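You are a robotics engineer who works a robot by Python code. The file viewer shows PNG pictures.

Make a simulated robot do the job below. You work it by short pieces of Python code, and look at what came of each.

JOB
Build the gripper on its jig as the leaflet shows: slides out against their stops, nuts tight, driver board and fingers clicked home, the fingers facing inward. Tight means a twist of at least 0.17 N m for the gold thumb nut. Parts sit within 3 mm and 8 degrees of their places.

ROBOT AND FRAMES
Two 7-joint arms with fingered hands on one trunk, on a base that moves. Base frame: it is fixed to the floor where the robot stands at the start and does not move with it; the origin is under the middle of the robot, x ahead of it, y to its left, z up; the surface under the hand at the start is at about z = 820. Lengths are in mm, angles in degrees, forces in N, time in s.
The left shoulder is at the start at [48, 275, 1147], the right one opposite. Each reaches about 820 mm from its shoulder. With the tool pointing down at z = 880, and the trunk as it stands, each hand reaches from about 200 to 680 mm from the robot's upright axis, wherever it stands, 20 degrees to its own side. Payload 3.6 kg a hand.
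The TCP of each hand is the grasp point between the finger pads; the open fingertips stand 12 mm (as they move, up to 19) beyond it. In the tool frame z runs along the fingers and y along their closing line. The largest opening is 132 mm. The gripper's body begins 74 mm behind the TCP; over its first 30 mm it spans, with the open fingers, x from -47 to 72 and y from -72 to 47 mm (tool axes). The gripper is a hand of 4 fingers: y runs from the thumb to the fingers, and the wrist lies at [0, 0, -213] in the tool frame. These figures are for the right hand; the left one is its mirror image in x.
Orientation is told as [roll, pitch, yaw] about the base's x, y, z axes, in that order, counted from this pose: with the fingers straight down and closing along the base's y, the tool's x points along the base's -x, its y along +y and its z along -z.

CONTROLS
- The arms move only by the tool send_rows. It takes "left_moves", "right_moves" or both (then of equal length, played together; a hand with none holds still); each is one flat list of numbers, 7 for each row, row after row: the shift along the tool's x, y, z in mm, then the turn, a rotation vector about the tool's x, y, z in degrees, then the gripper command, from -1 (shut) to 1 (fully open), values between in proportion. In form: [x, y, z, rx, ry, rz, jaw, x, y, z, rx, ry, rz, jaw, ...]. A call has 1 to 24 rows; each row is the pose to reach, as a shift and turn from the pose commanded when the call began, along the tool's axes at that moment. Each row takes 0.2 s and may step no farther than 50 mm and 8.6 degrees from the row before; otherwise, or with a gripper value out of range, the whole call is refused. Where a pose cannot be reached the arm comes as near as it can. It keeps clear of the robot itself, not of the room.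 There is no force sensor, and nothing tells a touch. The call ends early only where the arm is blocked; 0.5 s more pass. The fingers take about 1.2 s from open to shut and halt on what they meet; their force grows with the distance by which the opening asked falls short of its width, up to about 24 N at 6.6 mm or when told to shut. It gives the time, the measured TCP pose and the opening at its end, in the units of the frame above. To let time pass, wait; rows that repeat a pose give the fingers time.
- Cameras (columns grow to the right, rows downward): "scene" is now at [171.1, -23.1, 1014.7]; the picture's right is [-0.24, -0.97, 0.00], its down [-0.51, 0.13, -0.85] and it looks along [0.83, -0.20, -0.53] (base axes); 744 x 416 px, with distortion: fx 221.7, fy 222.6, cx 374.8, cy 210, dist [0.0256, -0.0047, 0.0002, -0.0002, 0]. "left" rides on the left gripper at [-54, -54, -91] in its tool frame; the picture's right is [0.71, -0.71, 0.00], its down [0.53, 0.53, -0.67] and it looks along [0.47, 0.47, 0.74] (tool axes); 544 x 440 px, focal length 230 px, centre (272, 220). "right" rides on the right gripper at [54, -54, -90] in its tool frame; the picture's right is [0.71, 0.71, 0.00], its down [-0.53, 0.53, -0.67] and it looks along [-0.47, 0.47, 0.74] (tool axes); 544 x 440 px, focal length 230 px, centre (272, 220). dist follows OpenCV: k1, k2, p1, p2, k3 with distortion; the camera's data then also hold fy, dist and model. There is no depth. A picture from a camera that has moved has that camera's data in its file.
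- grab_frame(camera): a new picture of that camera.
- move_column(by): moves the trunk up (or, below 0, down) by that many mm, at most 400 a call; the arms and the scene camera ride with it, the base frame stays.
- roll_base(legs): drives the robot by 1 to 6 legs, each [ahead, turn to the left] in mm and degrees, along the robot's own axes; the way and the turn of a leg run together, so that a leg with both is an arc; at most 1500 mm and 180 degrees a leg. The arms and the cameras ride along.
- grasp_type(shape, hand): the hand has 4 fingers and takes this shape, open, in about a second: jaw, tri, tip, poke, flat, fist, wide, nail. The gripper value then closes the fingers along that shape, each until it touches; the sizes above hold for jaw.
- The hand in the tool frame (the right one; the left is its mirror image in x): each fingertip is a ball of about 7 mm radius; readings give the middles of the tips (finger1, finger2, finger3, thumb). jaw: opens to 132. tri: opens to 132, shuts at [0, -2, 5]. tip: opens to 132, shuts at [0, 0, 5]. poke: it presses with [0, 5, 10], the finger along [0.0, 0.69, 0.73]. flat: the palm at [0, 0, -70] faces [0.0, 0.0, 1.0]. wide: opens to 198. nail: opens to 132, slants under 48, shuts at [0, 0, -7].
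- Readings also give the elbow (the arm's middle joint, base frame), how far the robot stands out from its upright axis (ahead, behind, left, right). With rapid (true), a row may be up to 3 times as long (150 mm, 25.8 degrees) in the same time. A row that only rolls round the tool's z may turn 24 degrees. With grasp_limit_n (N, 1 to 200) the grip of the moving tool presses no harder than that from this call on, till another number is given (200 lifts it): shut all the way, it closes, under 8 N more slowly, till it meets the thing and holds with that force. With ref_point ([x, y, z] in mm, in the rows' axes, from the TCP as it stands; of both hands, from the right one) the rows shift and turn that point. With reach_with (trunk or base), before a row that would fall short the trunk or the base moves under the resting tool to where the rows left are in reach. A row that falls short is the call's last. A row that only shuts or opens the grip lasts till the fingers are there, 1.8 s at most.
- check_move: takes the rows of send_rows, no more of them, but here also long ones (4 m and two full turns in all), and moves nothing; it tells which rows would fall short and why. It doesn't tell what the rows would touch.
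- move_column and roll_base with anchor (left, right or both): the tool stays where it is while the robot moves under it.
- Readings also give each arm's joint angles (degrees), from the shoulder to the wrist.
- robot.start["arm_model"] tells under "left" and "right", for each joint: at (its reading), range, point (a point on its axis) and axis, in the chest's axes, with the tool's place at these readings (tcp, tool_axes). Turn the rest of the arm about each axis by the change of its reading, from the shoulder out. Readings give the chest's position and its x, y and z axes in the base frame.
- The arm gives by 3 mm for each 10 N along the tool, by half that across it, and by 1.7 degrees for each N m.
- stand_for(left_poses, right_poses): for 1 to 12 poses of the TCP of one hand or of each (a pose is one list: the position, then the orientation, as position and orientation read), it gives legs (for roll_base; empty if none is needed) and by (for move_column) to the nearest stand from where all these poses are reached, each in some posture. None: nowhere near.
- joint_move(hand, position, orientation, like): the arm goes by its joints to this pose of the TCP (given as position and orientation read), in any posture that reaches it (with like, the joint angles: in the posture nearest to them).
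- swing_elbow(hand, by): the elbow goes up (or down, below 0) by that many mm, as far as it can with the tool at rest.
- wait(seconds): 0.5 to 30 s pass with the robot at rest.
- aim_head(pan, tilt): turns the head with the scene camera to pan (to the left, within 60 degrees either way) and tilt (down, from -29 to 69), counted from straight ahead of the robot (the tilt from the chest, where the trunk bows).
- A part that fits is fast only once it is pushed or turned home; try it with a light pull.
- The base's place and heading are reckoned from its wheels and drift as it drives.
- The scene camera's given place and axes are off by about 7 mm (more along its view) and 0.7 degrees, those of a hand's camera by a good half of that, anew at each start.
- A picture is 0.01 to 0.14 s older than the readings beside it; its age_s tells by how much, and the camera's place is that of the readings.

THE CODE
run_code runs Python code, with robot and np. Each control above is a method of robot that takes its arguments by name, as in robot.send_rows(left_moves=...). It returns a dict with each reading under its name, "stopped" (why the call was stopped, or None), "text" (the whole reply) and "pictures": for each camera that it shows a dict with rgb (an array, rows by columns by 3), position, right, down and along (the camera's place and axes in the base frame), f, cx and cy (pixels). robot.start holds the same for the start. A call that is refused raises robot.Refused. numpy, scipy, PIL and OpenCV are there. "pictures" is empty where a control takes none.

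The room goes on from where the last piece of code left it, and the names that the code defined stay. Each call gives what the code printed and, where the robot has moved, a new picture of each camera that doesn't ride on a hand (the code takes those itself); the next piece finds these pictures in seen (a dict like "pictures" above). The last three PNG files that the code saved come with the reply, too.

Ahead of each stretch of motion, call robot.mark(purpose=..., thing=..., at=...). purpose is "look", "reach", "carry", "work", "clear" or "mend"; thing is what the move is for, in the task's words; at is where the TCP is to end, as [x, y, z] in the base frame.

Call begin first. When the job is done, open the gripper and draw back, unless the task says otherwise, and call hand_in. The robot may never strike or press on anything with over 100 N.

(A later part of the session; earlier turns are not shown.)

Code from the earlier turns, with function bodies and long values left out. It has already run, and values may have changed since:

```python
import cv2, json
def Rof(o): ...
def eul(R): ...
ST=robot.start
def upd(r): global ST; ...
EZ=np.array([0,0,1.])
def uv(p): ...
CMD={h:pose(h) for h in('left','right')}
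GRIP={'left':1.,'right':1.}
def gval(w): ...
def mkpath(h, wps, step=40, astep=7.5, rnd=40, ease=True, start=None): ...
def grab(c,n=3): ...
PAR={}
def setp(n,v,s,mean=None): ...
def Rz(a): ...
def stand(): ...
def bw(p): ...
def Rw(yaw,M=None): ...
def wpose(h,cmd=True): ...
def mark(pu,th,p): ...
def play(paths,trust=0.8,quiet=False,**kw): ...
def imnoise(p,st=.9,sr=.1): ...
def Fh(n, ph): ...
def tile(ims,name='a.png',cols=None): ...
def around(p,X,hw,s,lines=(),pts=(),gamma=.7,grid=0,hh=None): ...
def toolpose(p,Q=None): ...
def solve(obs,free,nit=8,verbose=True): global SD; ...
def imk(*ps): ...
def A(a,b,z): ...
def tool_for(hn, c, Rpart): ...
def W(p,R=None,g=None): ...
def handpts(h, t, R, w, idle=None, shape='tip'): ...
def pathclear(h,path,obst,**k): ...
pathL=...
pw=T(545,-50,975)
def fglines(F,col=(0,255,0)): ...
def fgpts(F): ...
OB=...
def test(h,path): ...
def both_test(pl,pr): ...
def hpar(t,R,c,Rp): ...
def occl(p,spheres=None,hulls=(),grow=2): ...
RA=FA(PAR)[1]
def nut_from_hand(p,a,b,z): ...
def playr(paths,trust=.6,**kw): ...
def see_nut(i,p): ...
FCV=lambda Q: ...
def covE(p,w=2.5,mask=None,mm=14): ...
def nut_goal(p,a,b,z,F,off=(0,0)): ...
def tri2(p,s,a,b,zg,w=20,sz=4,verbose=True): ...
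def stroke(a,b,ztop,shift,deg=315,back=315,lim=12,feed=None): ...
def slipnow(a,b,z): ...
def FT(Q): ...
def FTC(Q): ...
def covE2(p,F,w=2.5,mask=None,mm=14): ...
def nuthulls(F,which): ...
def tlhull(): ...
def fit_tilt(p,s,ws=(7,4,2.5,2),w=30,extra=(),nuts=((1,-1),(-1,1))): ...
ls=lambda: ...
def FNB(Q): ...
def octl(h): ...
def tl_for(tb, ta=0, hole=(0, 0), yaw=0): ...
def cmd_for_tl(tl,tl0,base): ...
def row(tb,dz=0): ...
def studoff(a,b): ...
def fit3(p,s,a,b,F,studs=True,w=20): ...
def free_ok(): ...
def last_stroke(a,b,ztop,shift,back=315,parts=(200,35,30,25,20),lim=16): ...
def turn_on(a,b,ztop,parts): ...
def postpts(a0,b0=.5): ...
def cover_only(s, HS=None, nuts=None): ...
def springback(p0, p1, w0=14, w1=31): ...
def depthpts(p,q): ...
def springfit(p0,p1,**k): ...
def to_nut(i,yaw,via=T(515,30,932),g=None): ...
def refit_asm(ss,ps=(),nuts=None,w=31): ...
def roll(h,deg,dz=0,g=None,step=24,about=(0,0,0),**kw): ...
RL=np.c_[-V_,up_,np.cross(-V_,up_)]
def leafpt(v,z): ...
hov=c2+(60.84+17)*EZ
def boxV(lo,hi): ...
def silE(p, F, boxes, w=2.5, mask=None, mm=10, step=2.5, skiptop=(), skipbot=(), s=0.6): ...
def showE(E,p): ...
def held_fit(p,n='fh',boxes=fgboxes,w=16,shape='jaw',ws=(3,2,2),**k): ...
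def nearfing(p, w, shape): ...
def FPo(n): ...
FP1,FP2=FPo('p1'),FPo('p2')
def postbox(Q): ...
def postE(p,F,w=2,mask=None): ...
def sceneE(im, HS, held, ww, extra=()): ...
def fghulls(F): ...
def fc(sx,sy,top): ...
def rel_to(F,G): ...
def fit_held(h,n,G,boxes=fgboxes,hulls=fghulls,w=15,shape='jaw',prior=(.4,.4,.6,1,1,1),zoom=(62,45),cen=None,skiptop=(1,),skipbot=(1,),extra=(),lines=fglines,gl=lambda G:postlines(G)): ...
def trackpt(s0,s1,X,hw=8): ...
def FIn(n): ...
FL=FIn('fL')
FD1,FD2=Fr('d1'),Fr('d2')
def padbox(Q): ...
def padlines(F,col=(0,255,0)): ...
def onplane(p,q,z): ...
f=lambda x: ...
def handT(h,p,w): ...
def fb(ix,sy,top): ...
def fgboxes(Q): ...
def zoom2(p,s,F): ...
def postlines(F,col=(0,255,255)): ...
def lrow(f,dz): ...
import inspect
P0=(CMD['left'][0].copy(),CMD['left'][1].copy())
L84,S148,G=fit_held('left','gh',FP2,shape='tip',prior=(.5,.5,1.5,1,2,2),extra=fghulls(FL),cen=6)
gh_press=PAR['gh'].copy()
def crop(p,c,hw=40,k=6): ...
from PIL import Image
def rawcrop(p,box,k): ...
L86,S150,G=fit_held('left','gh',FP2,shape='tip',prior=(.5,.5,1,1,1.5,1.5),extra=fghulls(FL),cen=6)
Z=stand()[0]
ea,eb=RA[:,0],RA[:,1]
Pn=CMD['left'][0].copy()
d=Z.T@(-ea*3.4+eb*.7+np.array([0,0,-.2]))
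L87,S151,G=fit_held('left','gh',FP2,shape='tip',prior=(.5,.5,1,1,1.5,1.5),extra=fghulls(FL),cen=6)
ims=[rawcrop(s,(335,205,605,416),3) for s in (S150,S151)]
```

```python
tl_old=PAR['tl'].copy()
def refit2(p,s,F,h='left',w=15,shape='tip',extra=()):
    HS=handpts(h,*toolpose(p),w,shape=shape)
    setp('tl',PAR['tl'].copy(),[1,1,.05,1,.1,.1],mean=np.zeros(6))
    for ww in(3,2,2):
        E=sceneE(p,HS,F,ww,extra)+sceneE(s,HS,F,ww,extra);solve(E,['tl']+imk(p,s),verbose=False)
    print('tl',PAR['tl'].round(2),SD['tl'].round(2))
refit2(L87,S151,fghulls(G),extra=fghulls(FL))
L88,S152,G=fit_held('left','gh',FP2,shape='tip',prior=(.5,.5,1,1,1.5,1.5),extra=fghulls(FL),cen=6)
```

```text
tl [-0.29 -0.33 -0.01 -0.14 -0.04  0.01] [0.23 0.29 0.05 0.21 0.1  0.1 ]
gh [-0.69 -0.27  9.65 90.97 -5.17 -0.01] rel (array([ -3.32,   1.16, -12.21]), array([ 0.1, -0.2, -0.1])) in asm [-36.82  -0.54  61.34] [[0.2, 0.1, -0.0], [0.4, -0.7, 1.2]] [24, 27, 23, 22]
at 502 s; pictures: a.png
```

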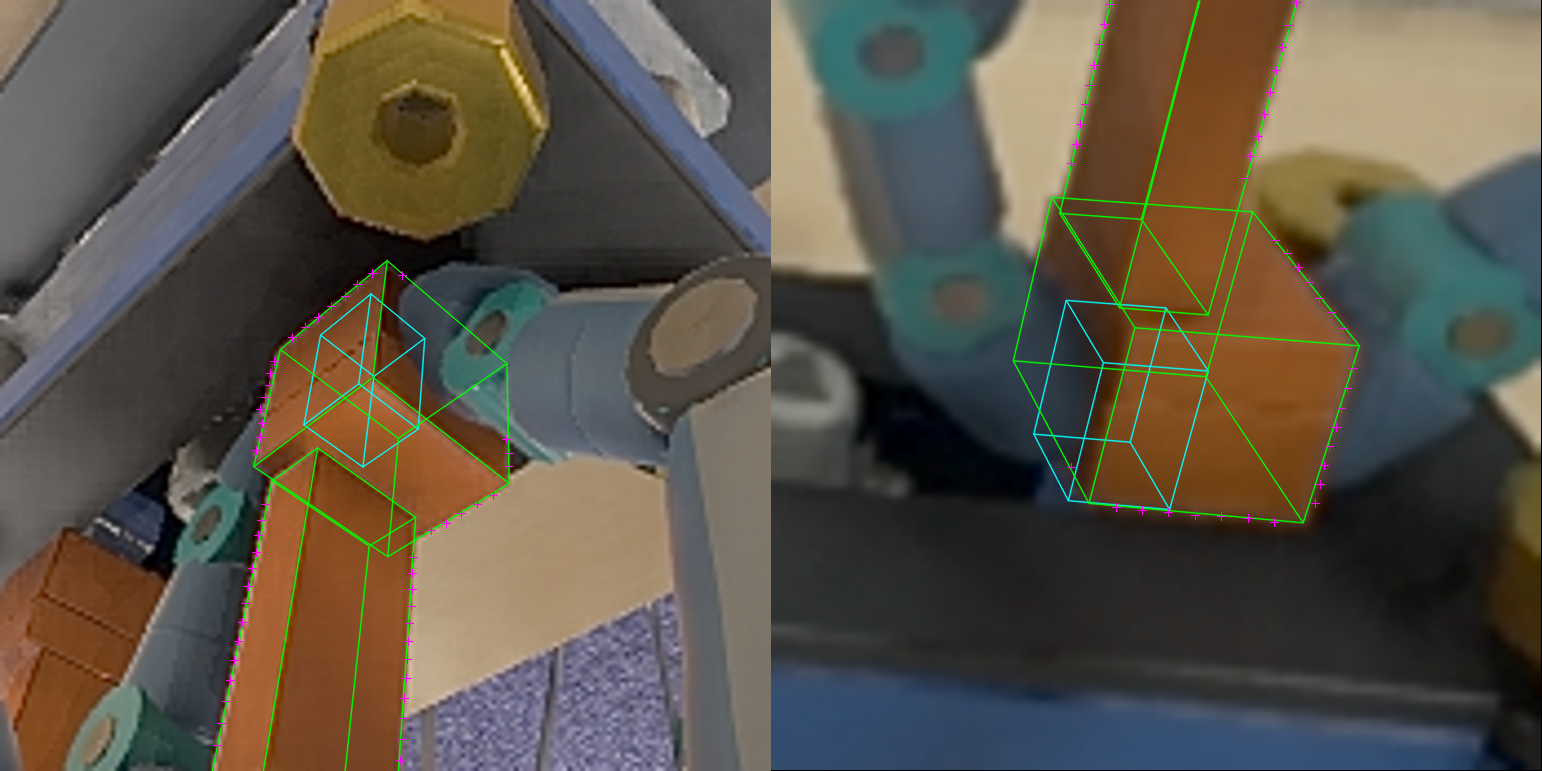

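```python
print({k:v for k,v in ST.items() if 'left' in k})
t,R=toolpose(L88);c,Ra=FT(PAR)
for w in(14,22,26,29):
    H=handpts('left',t,R,w,shape='tip');X=(H[:,:3]-c)@Ra;lo=X[:,2]-H[:,3];i=np.argsort(lo)[:6]
    print(w,[(X[k].round(1).tolist(),round(H[k,3],1)) for k in i])
```

```text
{'left_position': [569.7, -50.9, 911.8], 'left_orientation': [5.4, 0.2, -21.4], 'left_grip_width': 14.0, 'left_shape': 'tip', 'left_fingertips': [[-75.4, -0.7, 4.4], [0.6, 11.0, 4.0], [75.9, 0.0, 4.4], [0.3, -8.7, 2.5]], 'left_joint angles': [90.0, 10.1, -74.2, 89.2, -92.9, 94.2, 9.1], 'left_elbow': [682.9, 193.5, 1135.1], "left joints allow a turn about the tool's z of": [180.0, -160.0], 'trunk travel left (down, up)': [-412.0, 264.0]}
14 [([-51.9, 0.4, 65.1], np.float64(8.5)), ([-38.4, -75.8, 66.9], np.float64(8.5)), ([-35.7, 76.1, 67.1], np.float64(8.5)), ([-22.1, -0.1, 67.9], np.float64(8.5)), ([-53.8, 0.4, 68.0], np.float64(8.5)), ([-38.7, -74.3, 69.8], np.float64(8.5))]
22 [([-55.9, 0.5, 64.7], np.float64(8.5)), ([-38.4, -75.8, 66.9], np.float64(8.5)), ([-35.7, 76.1, 67.1], np.float64(8.5)), ([-57.7, 0.5, 67.7], np.float64(8.5)), ([-18.1, -0.2, 68.3], np.float64(8.5)), ([-38.7, -74.3, 69.8], np.float64(8.5))]
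26 [([-57.9, 0.5, 64.5], np.float64(8.5)), ([-38.4, -75.8, 66.9], np.float64(8.5)), ([-35.7, 76.1, 67.1], np.float64(8.5)), ([-59.6, 0.6, 67.5], np.float64(8.5)), ([-16.1, -0.2, 68.4], np.float64(8.5)), ([-38.7, -74.3, 69.8], np.float64(8.5))]
29 [([-59.4, 0.6, 64.4], np.float64(8.5)), ([-38.4, -75.8, 66.9], np.float64(8.5)), ([-35.7, 76.1, 67.1], np.float64(8.5)), ([-61.1, 0.6, 67.4], np.float64(8.5)), ([-14.6, -0.3, 68.6], np.float64(8.5)), ([-38.7, -74.3, 69.8], np.float64(8.5))]
at 502 s; pictures: none, as the robot has not moved
```

```python
p1=CMD['left'][0]+Z.T@(ea*.5+np.array([0,0,1.0]))
mark('clear','second orange finger',bw(p1))
play({'left':[(p1,P0[1],-1),(p1,P0[1],gval(28))]},trust=0)
print(ST['left_fingertips'])
```

```text
left t 503.9 uvz [551.3 146.8 913.9] eul [  5.2   0.2 -21.6] err(uvz) cam [ 0.3 -0.5  2.4] read [ 0.5 -1.7  3.1] [-0.1 -0.1 -0. ] w 28.4 q [ 90  10 -74  89 -93  94   9]
[[-96.3, -0.3, -8.9], [-0.5, 21.2, 5.9], [97.4, -0.2, -10.2], [-0.4, -20.0, 5.2]]
at 504 s; pictures: scene
```

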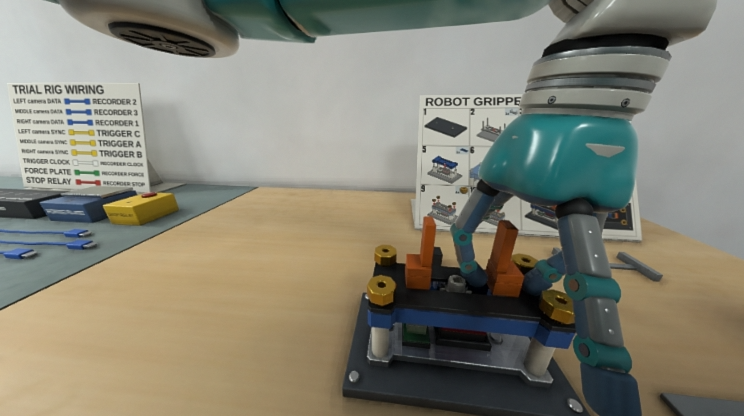

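```python
L89=grab('left');S153=grab('scene');imnoise(L89);imnoise(S153)
setp('fR',np.r_[-36.8,-.5,61.3,0,0,0],[1,1,.5,2,1,1]);FR=FIn('fR')
print(rel_to(G,FT),PAR[[k for k in PAR if k.startswith('fL')][0]] if any(k.startswith('fL') for k in PAR) else None, rel_to(FL,FT))
print(ST['left_fingertips'])
tile([around(L89,A(-37,0,70),90,4.2,lines=fglines(FR)+fglines(FL)),around(S153,A(-10,0,80),70,5.4,lines=fglines(FR)+fglines(FL))],'a.png')
```

```text
(array([-36.82,  -0.54,  61.34]), array([ 0.1, -0.2, -0.1])) [ 36.05   0.11  61.28 181.79   0.34  -0.25] (array([36.05,  0.11, 61.28]), array([  -0.3,    0.3, -178.2]))
[[-96.3, -0.3, -8.9], [-0.5, 21.2, 5.9], [97.4, -0.2, -10.2], [-0.4, -20.0, 5.2]]
at 504 s; pictures: a.png
```

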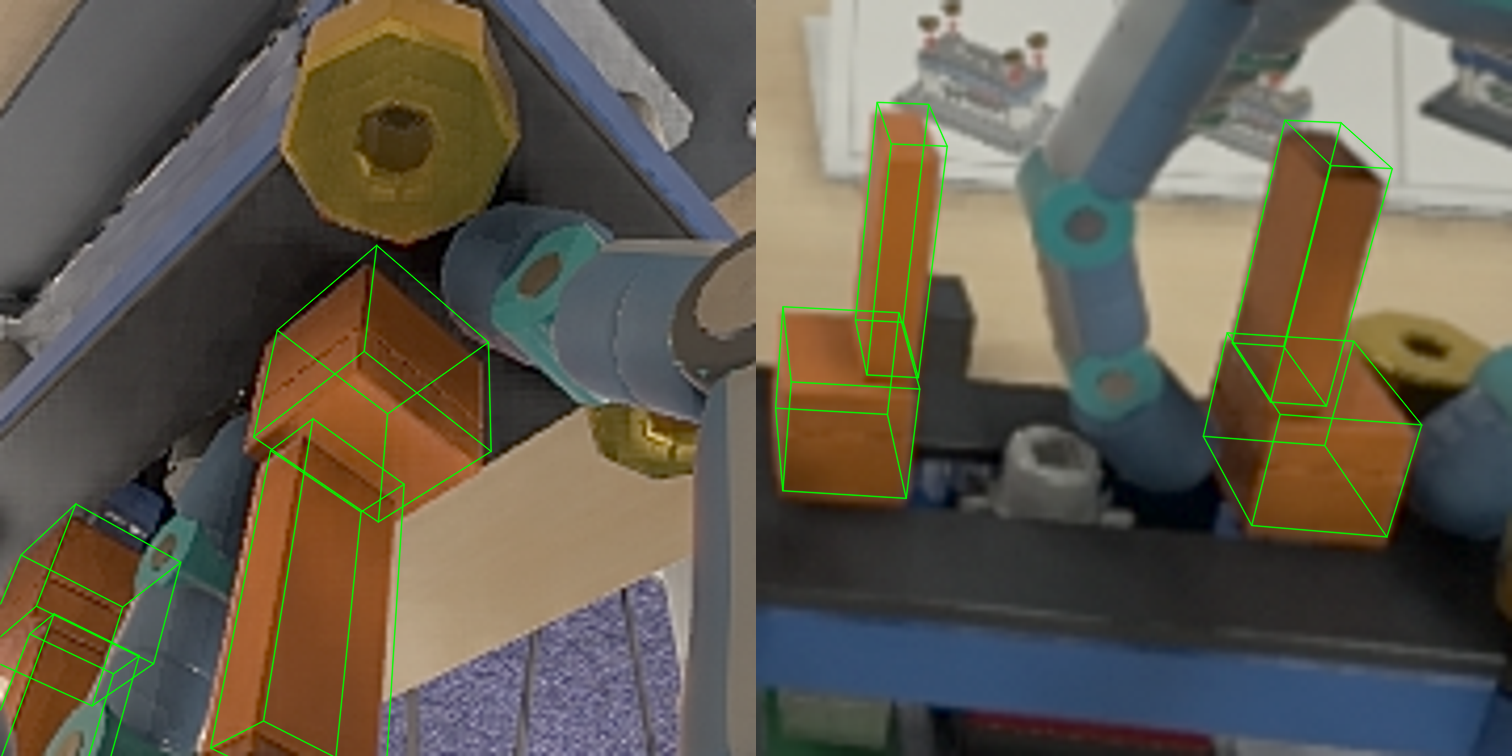

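```python
OB['fR']=OB.get('fL');print(type(OB['fL']),np.shape(OB['fL']),list(OB))
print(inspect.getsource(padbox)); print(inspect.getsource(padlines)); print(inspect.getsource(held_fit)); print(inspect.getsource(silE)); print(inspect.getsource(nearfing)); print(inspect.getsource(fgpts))
print(PAR['pdg'])
R140=grab('right');imnoise(R140)
print(FD2(PAR)[0],uv(FD2(PAR)[0]),ST['right_fingertips'])
tile([around(R140,FD2(PAR)[0]+12*EZ,70,5.5,lines=padlines(FD2)),around(S153,FD1(PAR)[0]+12*EZ,35,11,lines=padlines(FD1))],'a.png')
```

```text
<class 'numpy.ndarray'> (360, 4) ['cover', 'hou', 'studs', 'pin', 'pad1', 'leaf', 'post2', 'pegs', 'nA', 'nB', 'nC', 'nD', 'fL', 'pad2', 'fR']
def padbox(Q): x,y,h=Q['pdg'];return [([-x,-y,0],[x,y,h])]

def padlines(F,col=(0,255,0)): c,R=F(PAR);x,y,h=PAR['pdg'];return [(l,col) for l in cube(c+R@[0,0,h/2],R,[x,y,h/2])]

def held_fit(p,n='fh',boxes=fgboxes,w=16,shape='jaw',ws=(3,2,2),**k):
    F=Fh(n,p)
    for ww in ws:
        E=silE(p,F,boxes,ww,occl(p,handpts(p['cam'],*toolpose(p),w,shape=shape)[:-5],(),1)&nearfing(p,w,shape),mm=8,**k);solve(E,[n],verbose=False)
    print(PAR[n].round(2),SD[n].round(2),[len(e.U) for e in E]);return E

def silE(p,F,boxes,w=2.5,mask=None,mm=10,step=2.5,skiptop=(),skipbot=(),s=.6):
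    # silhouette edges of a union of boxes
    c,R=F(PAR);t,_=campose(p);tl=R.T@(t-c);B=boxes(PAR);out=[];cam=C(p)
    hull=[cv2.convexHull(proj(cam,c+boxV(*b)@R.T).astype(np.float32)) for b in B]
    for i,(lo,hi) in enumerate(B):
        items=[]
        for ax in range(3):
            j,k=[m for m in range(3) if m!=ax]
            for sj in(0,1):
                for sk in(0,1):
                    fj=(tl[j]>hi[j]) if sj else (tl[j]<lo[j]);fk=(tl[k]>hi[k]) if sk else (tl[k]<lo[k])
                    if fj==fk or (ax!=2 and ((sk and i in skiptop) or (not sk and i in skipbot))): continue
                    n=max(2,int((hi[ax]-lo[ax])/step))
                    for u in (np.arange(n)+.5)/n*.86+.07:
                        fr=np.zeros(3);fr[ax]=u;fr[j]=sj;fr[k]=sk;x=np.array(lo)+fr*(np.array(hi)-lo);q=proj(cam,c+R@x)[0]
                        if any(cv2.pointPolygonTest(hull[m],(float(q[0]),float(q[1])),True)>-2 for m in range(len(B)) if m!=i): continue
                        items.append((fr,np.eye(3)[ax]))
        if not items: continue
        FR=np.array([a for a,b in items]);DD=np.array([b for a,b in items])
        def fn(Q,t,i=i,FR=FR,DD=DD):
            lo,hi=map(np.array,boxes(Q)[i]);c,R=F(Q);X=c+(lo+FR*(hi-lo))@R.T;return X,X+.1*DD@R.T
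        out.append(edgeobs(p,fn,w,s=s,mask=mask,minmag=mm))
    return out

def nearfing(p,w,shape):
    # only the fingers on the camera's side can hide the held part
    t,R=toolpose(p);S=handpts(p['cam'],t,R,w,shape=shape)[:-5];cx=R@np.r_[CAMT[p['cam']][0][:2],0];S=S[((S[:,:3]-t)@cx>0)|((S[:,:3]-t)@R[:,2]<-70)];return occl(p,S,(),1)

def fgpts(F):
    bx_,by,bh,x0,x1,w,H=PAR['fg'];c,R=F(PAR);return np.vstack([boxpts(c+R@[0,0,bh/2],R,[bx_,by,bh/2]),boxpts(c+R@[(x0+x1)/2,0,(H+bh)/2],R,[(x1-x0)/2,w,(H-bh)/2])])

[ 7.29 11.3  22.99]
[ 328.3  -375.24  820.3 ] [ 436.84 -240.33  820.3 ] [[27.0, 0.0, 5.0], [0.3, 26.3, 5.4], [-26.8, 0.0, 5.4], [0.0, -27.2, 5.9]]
at 504 s; pictures: a.png
```

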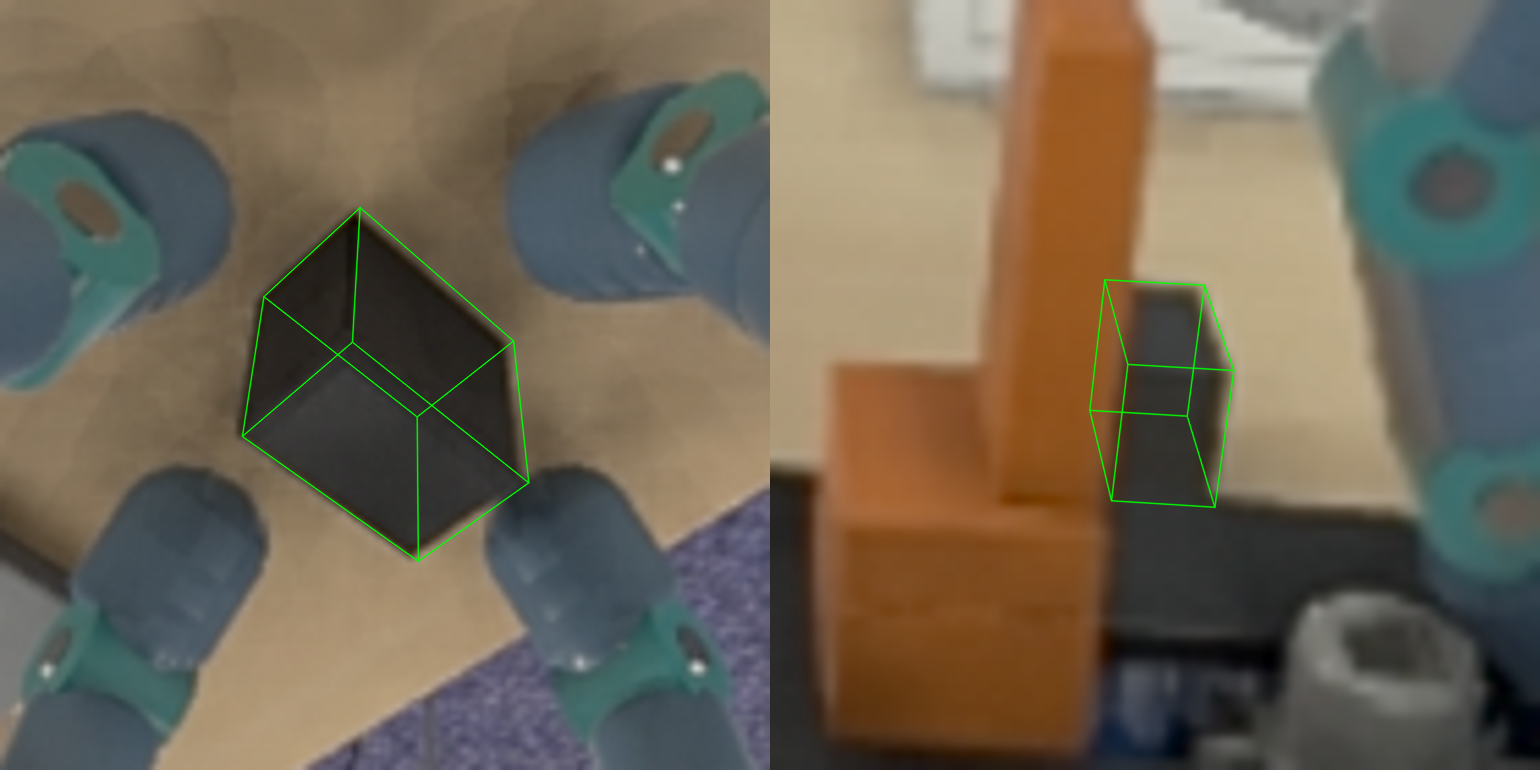

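```python
OB['fR']=fgpts(FR);OB['fL']=fgpts(FL);OB.pop('post2',None)
t,R=toolpose(R140);c,Rp=FD2(PAR)
setp('p2',hpar(t,R,c,Rp),[2,2,1,5,.3,.3]);print(PAR['p2'])
E=held_fit(R140,'p2',padbox,w=41,shape='jaw')
Fp=Fh('p2',R140);print(uv(Fp(PAR)[0]),uv(t))
im=around(R140,Fp(PAR)[0]+12*EZ,42,9,gamma=.4)
tile([im,around(R140,Fp(PAR)[0]+12*EZ,42,9,lines=padlines(Fp),pts=showE(E,R140))],'a.png')
```

```text
[   1.73    0.23   17.99 -179.82    0.14   -0.1 ]
[   0.71    0.24   18.91 -179.99    0.15   -0.21] [0.21 0.2  0.38 0.78 0.28 0.27] [46]
[ 436.83 -239.31  819.37] [ 437.01 -238.57  838.28]
at 504 s; pictures: a.png
```

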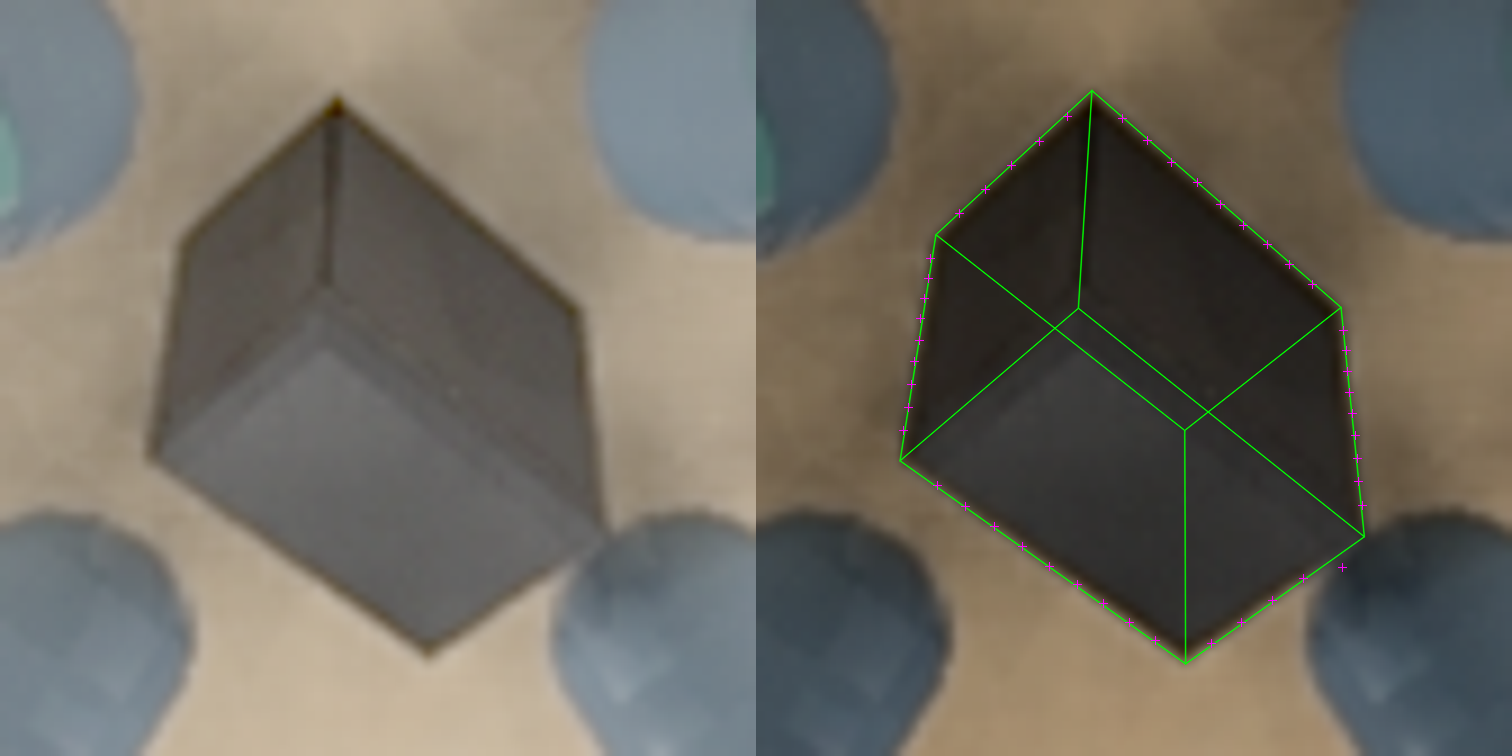

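```python
c1,R1_=FD1(PAR);yaw1=np.degrees(np.arctan2(R1_[1,0],R1_[0,0]));print(uv(c1),yaw1)
```

```text
[697.12 172.62 820.3 ] 70.32176383714082
at 504 s; pictures: none, as the robot has not moved
```

```python
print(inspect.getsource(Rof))
pw,Rw=wpose('left');RL=Rof(0,0,-19.7) if len(inspect.signature(Rof).parameters)>1 else Rof(-19.7)
print(eul(RL))
hov=np.r_[c1[:2],925.]
pathL=mkpath('left',[W(pw+[0,0,26]+ea*.5,Rw),W(pw+[0,0,74]+ea*3,RL),W(np.r_[(pw[:2]*.35+c1[:2]*.65),985],RL),W(hov,RL)],step=38,rnd=22)
print(len(pathL),test('left',pathL))
print([uv(bw(p)).round(0).tolist() for p,_,_ in pathL])
dense=mkpath('left',[W(pw+[0,0,26]+ea*.5,Rw),W(pw+[0,0,74]+ea*3,RL),W(np.r_[(pw[:2]*.35+c1[:2]*.65),985],RL),W(hov,RL)],step=8,rnd=22,ease=False)
for k in('fR','fL','leaf','nA','nB','nC','nD','pad1'): print(k,pathclear('left',dense,OB[k],shape='tip').round(0).astype(int).tolist())
print(test('left',pathL+mkpath('left',[W(np.r_[c1[:2],838.5],RL)],start=pathL[-1][:2])))
```

```text
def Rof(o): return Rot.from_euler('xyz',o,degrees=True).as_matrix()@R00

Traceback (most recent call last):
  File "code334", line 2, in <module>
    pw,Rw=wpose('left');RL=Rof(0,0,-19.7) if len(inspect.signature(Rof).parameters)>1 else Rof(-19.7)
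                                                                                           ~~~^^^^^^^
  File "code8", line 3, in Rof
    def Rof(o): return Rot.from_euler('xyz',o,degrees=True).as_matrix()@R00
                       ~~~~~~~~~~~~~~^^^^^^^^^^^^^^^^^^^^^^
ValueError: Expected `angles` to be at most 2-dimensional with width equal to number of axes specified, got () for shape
at 504 s; pictures: none, as the robot has not moved
```

```python
pw,Rw=wpose('left');RL=Rof([0,0,-19.7])
hov=np.r_[c1[:2],925.]
wp=[W(pw+[0,0,26]+ea*.5,Rw),W(pw+[0,0,74]+ea*3,RL),W(np.r_[(pw[:2]*.35+c1[:2]*.65),985],RL),W(hov,RL)]
pathL=mkpath('left',wp,step=38,rnd=22)
print(len(pathL),test('left',pathL))
print([uv(bw(p)).round(0).tolist() for p,_,_ in pathL])
dense=mkpath('left',wp,step=8,rnd=22,ease=False)
for k in('fR','fL','leaf','nA','nB','nC','nD','pad1'): print(k,pathclear('left',dense,OB[k],shape='tip').round(0).astype(int).tolist())
print(test('left',pathL+mkpath('left',[W(np.r_[c1[:2],838.5],RL)],start=pathL[-1][:2])))
```

```text
8 every row is in reach
[[551.0, 148.0, 930.0], [551.0, 149.0, 964.0], [572.0, 153.0, 985.0], [606.0, 158.0, 985.0], [639.0, 163.0, 983.0], [665.0, 167.0, 962.0], [687.0, 171.0, 937.0], [697.0, 173.0, 925.0]]
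fR [3, 2, 5, 5, 5, 6, 6, 9, 14, 17, 21, 24, 29, 23, 18, 13, 12, 12, 11, 10, 11, 14, 10, 8, 10, 15, 20, 25, 30, 34]
fL [9, 10, 14, 17, 20, 24, 27, 29, 31, 32, 33, 35, 38, 42, 47, 47, 45, 44, 43, 41, 40, 40, 38, 36, 36, 37, 39, 41, 44, 46]
leaf [185, 189, 192, 196, 200, 204, 207, 209, 208, 204, 197, 190, 183, 176, 169, 162, 155, 148, 141, 133, 126, 118, 110, 103, 96, 88, 81, 74, 66, 59]
nA [4, 7, 12, 18, 26, 34, 42, 50, 58, 64, 67, 66, 65, 64, 64, 65, 67, 69, 70, 72, 72, 72, 71, 69, 68, 68, 68, 70, 72, 74]
nB [59, 63, 66, 68, 71, 74, 78, 82, 84, 84, 84, 83, 82, 83, 84, 85, 87, 89, 92, 90, 87, 83, 79, 76, 73, 70, 69, 68, 65, 64]
nC [7, 9, 14, 20, 27, 34, 42, 49, 55, 58, 59, 59, 59, 60, 62, 64, 68, 69, 67, 64, 61, 57, 53, 50, 48, 46, 45, 45, 44, 43]
nD [59, 63, 66, 68, 70, 74, 78, 82, 86, 90, 93, 95, 98, 98, 97, 96, 96, 97, 97, 97, 96, 96, 93, 91, 89, 88, 87, 87, 88, 89]
pad1 [86, 92, 98, 104, 111, 118, 125, 131, 135, 136, 134, 132, 130, 129, 129, 128, 128, 128, 127, 125, 122, 118, 113, 106, 99, 93, 87, 81, 75, 69]
every row is in reach
at 504 s; pictures: scene
```

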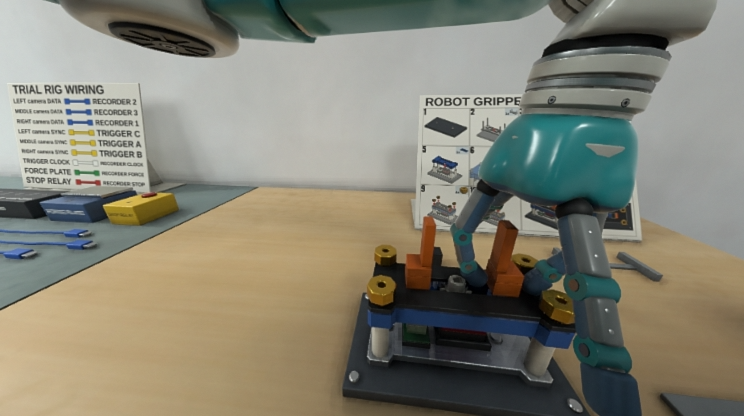

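```python
hov=np.r_[c1[:2],930.]
wp=[W(pw+[0,0,26]+ea*.5,Rw),W(pw+[0,0,84]+ea*3,RL),W(np.r_[(pw[:2]*.2+c1[:2]*.8),996],RL),W(hov,RL)]
pathL=mkpath('left',wp,step=34,rnd=22)
dense=mkpath('left',wp,step=8,rnd=22,ease=False);print(pathclear('left',dense,OB['fR'],shape='tip').round(0).astype(int).tolist(),len(pathL))
print([uv(bw(p)).round(0).tolist() for p,_,_ in pathL])
pr,Rr=CMD['right'];pathR=[(pr,Rr,-1)]*len(pathL)
mark('reach','black pads',hov)
play({'left':pathL,'right':pathR},trust=0,grasp_limit_n=7)
print(ST['right_fingertips'])
```

```text
[3, 2, 5, 5, 5, 6, 6, 9, 14, 20, 24, 28, 30, 34, 32, 28, 24, 22, 22, 22, 23, 25, 28, 31, 30, 27, 24, 23, 23, 26, 29, 32, 35] 9
[[551.0, 148.0, 930.0], [551.0, 149.0, 962.0], [559.0, 151.0, 992.0], [591.0, 156.0, 996.0], [623.0, 161.0, 996.0], [656.0, 166.0, 995.0], [678.0, 169.0, 973.0], [691.0, 172.0, 943.0], [697.0, 173.0, 930.0]]
left t 506.2 uvz [697.9 172.1 928.8] eul [  0.2  -0.1 -19.5] err(uvz) cam [ 0.8 -0.6 -1.2] read [-0.6 -0.6  0.4] [ 0.1 -0.1  0.2] w 28.2 q [ 90  15 -71  65 -93  91 -17]
right t 506.2 uvz [ 437.1 -238.4  838.3] eul [-0.1  0.1 70.6] err(uvz) cam [-0.1 -0.3 -1.2] read [ 0.4 -0.7 -0.2] [-0.1 -0.1  0. ] w 16.8 q [ 36 107 -65 132 -98  56  35]
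[[12.2, 0.0, 5.1], [0.3, 15.9, 4.8], [-11.3, -0.5, 4.8], [0.4, -15.3, 4.5]]
at 506 s; pictures: scene
```

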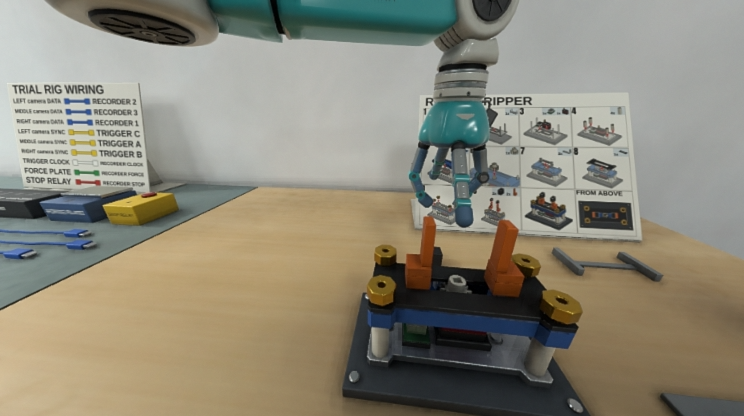

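```python
L90=grab('left');R141=grab('right');S154=grab('scene')
for p in(L90,R141,S154): imnoise(p)
print(ST['right_fingertips'],ST['right_grip_width'])
setp('p2',PAR['p2'].copy(),[1,1,2,3,2,2]);E=held_fit(R141,'p2',padbox,w=15,shape='jaw');Fp=Fh('p2',R141)
tile([around(R141,Fp(PAR)[0]+12*EZ,55,7,lines=padlines(Fp),pts=showE(E,R141)),around(L90,c1+12*EZ,55,7,lines=padlines(FD1))],'a.png')
Image.fromarray(cv2.resize(L90['rgb'],None,fx=2,fy=2,interpolation=cv2.INTER_CUBIC)).save('b.png')
```

```text
[[12.2, 0.0, 5.1], [0.3, 15.9, 4.8], [-11.3, -0.5, 4.8], [0.4, -15.3, 4.5]] 16.8
[   0.95   -0.13   18.97 -179.88    0.06    0.44] [0.42 0.4  0.77 1.46 1.59 1.18] [17]
at 506 s; pictures: a.png, b.png
```

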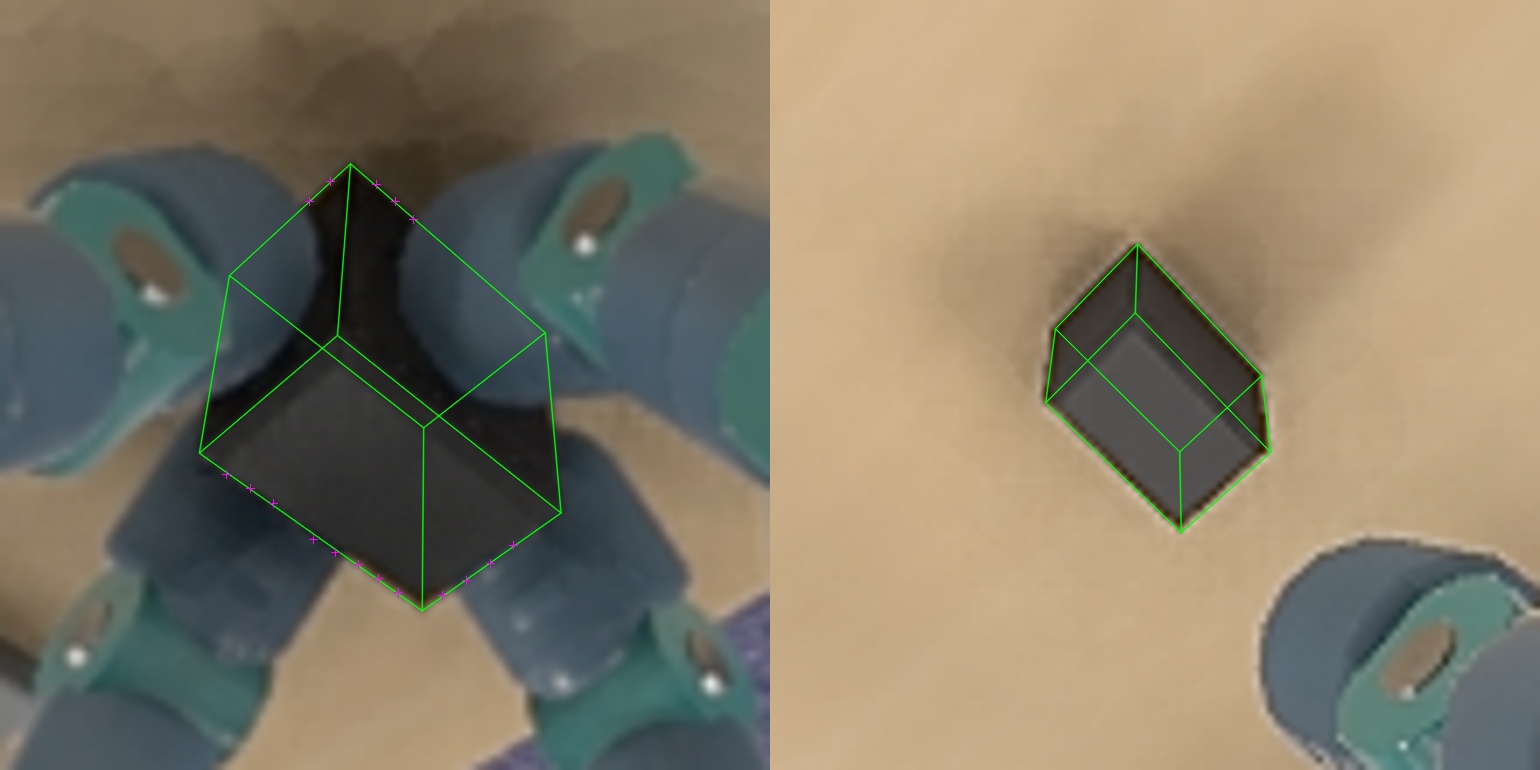

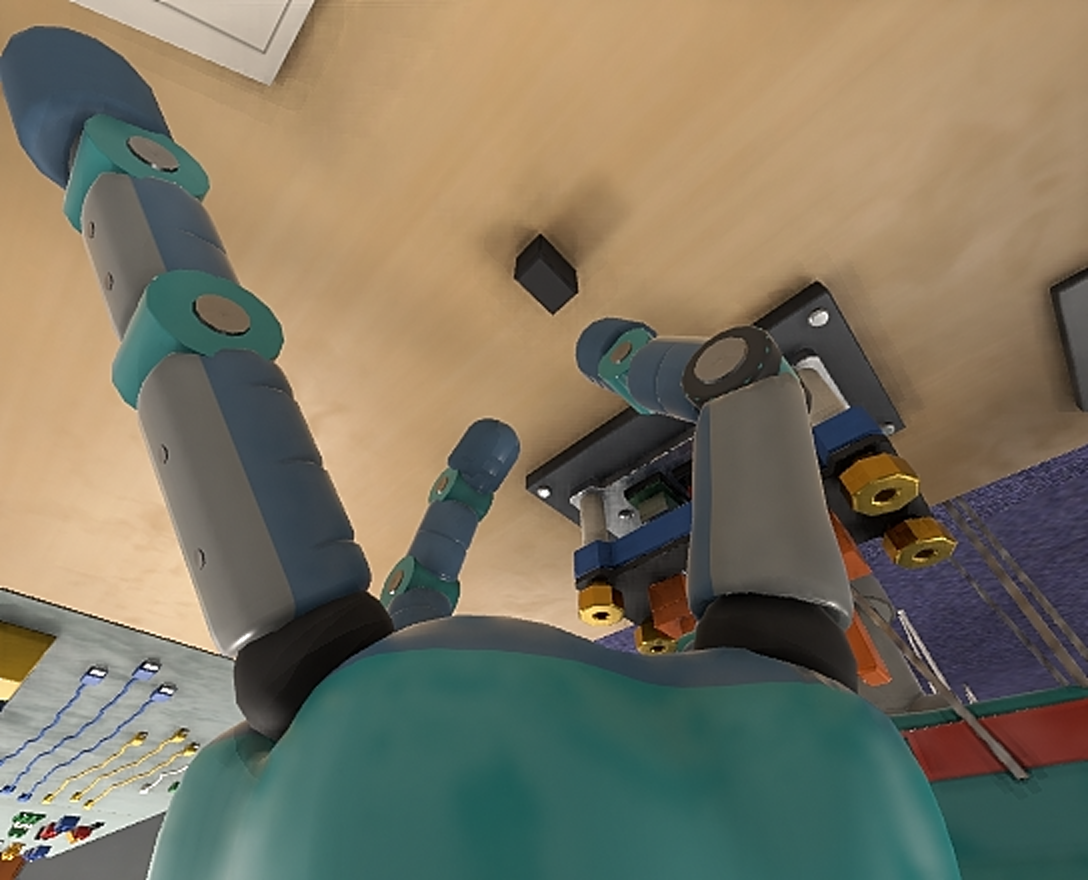

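```python
print(PAR['fg'])
def fit_fingers(ss,ps=(),hs=None,hull=(),show=True):
    setp('tl',PAR['tl'].copy(),[1,1,.03,1,.05,.05],mean=np.zeros(6))
    setp('fL',PAR['fL'].copy(),[1,.5,.15,1.5,.7,.7]);setp('fR',PAR['fR'].copy(),[1,.5,.15,1.5,.7,.7])
    N0=np.array([[0,0,0,1.]]*6)
    for ww in(3,2,2):
        E=[];EF=[]
        for im in list(ss)+list(ps):
            HS=N0 if hs is None else hs(im)
            E+=sceneE(im,HS,fghulls(FL)+fghulls(FR),ww,hull)
            for F,O in((FL,FR),(FR,FL)):
                EF+=silE(im,F,fgboxes,ww,occl(im,HS if im['cam']=='scene' else HS[:-5],nuthulls(FT,[(1,1),(-1,1)])+list(hull),1),mm=8,skiptop=(1,),skipbot=(1,))
        solve(E+EF,['tl','fL','fR']+imk(*ss,*ps),verbose=False)
    print('tl',PAR['tl'].round(2),'\nfL',PAR['fL'].round(2),SD['fL'].round(2),'\nfR',PAR['fR'].round(2),SD['fR'].round(2))
    return E,EF
E,EF=fit_fingers([S154])
around(S154,A(0,0,85),75,10,lines=fglines(FL)+fglines(FR),pts=showE(EF,S154),hh=50)
tile([around(S154,A(0,0,85),75,10,lines=fglines(FL)+fglines(FR),pts=showE(EF,S154),hh=50)],'a.png')
```

```text
[ 9.85 10.61 21.    2.13 10.11  7.7  60.85]
tl [-0.12  0.63  0.   -0.03 -0.01 -0.  ] 
fL [ 35.83  -0.14  61.32 181.64   0.64  -0.16] [0.27 0.32 0.14 0.61 0.66 0.26] 
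fR [-36.35  -0.46  61.3   -0.04   0.01  -0.11] [0.28 0.3  0.14 0.71 0.58 0.36]
at 506 s; pictures: a.png
```

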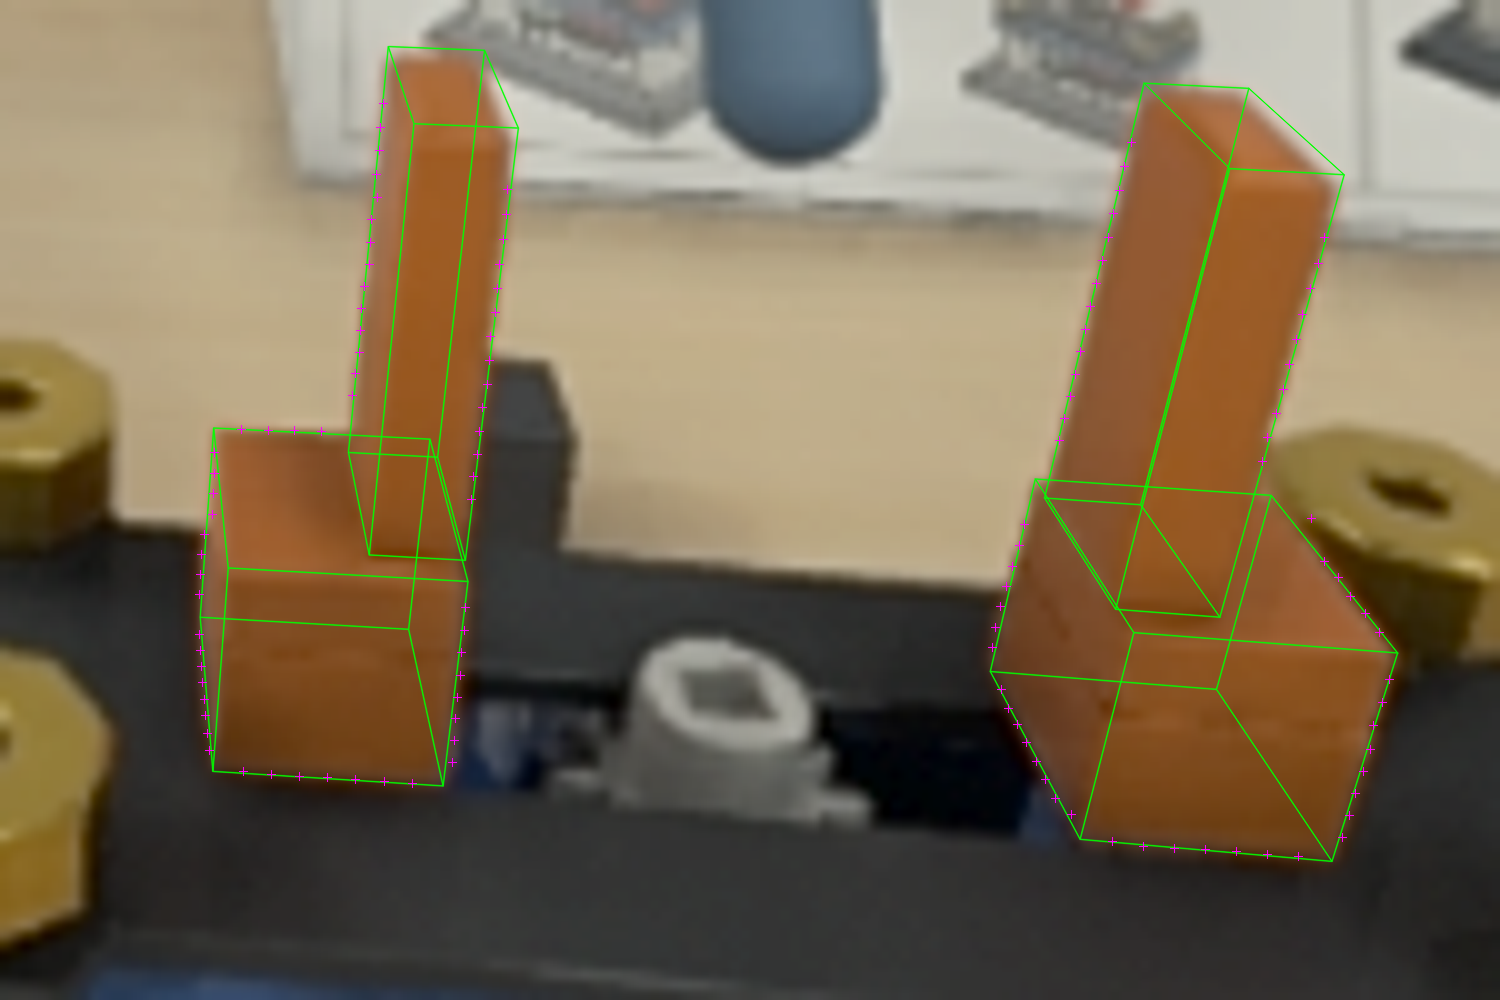

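```python
def BT(F):
    def G(Q): c,R=F(Q);g=Q['fg'];return c+R@[(g[3]+g[4])/2,0,g[6]],R
    return G
BR,BL=BT(FR),BT(FL)
OB['fR']=fgpts(FR);OB['fL']=fgpts(FL)
setp('p2',np.r_[.7,.1,18.95,-179.95,0,0],[.5,.5,1,1.5,1,1])
cb,Rb=BR(PAR);yb=np.degrees(np.arctan2(Rb[1,0],Rb[0,0]));print(uv(cb),yb)
tR,RR=tool_for('p2',cb+7*EZ,Rz(yb+180));print(uv(tR),eul(RR))
prw,Rrw=wpose('right')
wpR=[W(prw+[0,0,70]),W(np.r_[prw[:2]*.55+tR[:2]*.45,1005],RR),W(np.r_[tR[:2]*.97+prw[:2]*.03,1008],RR),W(tR,RR)]
pathR=mkpath('right',wpR,step=42,rnd=60)
print(len(pathR),[uv(bw(p)).round(0).tolist() for p,_,_ in pathR])
print(test('right',pathR))
for k in('fR','fL','nA','nC','pegs'): print(k,pathclear('right',[(p,R,gval(17)) for p,R,g in pathR],OB[k],shape='jaw').round(0).astype(int).tolist())
# left: pad fit
print([k for k in PAR if k.startswith('pd')])
t,R=toolpose(L90);c1,R1_=FD1(PAR);setp('p1',hpar(t,R,c1,R1_),[2,2,.7,3,.2,.2]);print(PAR['p1']);E=held_fit(L90,'p1',padbox,w=28,shape='tip');cc,Rc=Fh('p1',L90)(PAR);print(uv(cc),np.degrees(np.arctan2(Rc[1,0],Rc[0,0])),uv(t),uv(bw(CMD['left'][0])))
```

```text
[551.68 153.39 961.33] 69.62720844905327
[551.79 154.09 987.28] [ 0.    0.   69.58]
13 [[437.0, -238.0, 863.0], [439.0, -232.0, 903.0], [448.0, -201.0, 930.0], [459.0, -165.0, 949.0], [469.0, -130.0, 968.0], [479.0, -94.0, 987.0], [491.0, -55.0, 999.0], [502.0, -16.0, 1005.0], [514.0, 25.0, 1006.0], [526.0, 65.0, 1007.0], [537.0, 105.0, 1007.0], [549.0, 144.0, 1003.0], [552.0, 154.0, 987.0]]
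every row is in reach
fR [338, 332, 303, 270, 239, 209, 176, 142, 108, 73, 42, 29, 15]
fL [407, 401, 369, 333, 298, 264, 229, 193, 156, 121, 89, 53, 36]
nA [304, 298, 270, 238, 210, 186, 161, 130, 102, 84, 81, 77, 63]
nC [320, 314, 287, 255, 227, 202, 177, 145, 115, 94, 82, 78, 64]
pegs [62, 80, 87, 102, 122, 140, 154, 161, 163, 172, 191, 210, 206]
['pdg']
[  0.9    0.28 108.49  89.86  -0.15   0.05]
[  0.38   0.2  108.32  90.11  -0.16   0.07] [0.21 0.2  0.6  0.96 0.19 0.2 ] [46]
[697.64 172.54 820.48] 70.57231053604035 [697.92 172.05 928.79] [697.12 172.62 930.  ]
at 506 s; pictures: scene
```

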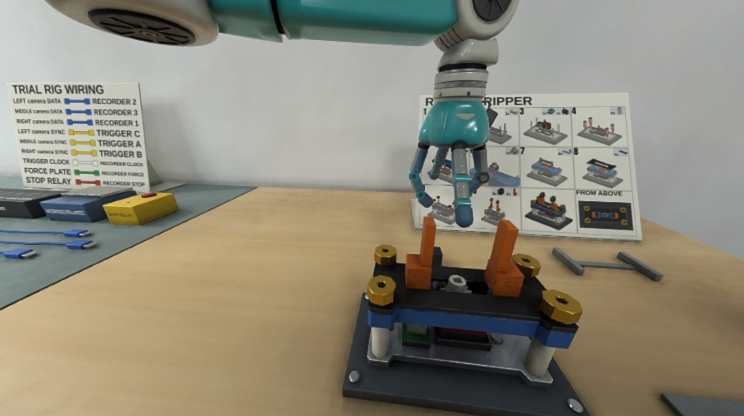

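```python
tL=np.r_[cc[:2]+(bw(CMD['left'][0])-t)[:2]*.6,839.3];RL=Rof([0,0,-19.5])
mark('reach','far black pad',tL)
r=upd(robot.grasp_type(shape='jaw',hand='left'));GRIP['left']=1;print(ST['left_grip_width'],ST['t'])
p0=bw(CMD['left'][0]);n=len(pathR)
zs=[928,925,921,916,909,900,888,875,863,853,846,841.5,839.3];ws=[112,88,64,46,41,41,41,41,41,41,41,41,41]
assert n==13
pathL=[W(np.r_[tL[:2],z],RL,gval(w)) for z,w in zip(zs,ws)]
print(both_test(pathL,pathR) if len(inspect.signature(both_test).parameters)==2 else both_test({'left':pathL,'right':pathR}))
```

```text
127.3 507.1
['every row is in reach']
at 507 s; pictures: scene
```

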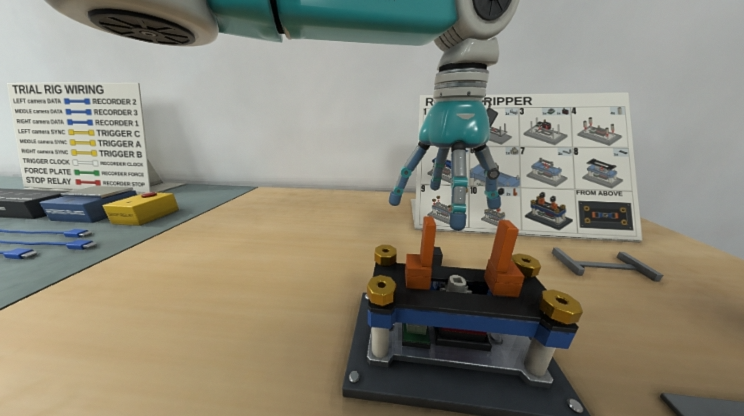

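```python
mark('carry','black pad',tR)
play({'left':pathL,'right':pathR},trust=0,grasp_limit_n=8)
print(ST['left_fingertips'],ST['right_fingertips'])
```

```text
left t 510.2 uvz [697.5 172.5 840.1] eul [  0.1  -0.  -19.5] err(uvz) cam [ 0.4 -0.3  0.8] read [ 0.9 -0.7  0.7] [ 0.1 -0.  -0. ] w 41.1 q [ 84  11 -76  62 -98  83 -18]
right t 510.2 uvz [551.9 154.2 988.6] eul [-0.  -0.1 69.6] err(uvz) cam [0.1 0.1 1.4] read [ 1.3 -0.2  1.2] [ 0.1 -0.1  0. ] w 16.7 q [ 89  34 -64 113 -85  97  93]
[[-26.8, 0.2, 5.0], [-0.8, 26.9, 4.9], [26.4, 0.3, 4.8], [0.0, -28.2, 5.3]] [[12.2, 0.0, 5.1], [-0.6, 15.3, 4.9], [-11.3, -0.5, 4.8], [0.4, -15.3, 4.5]]
at 510 s; pictures: scene
```

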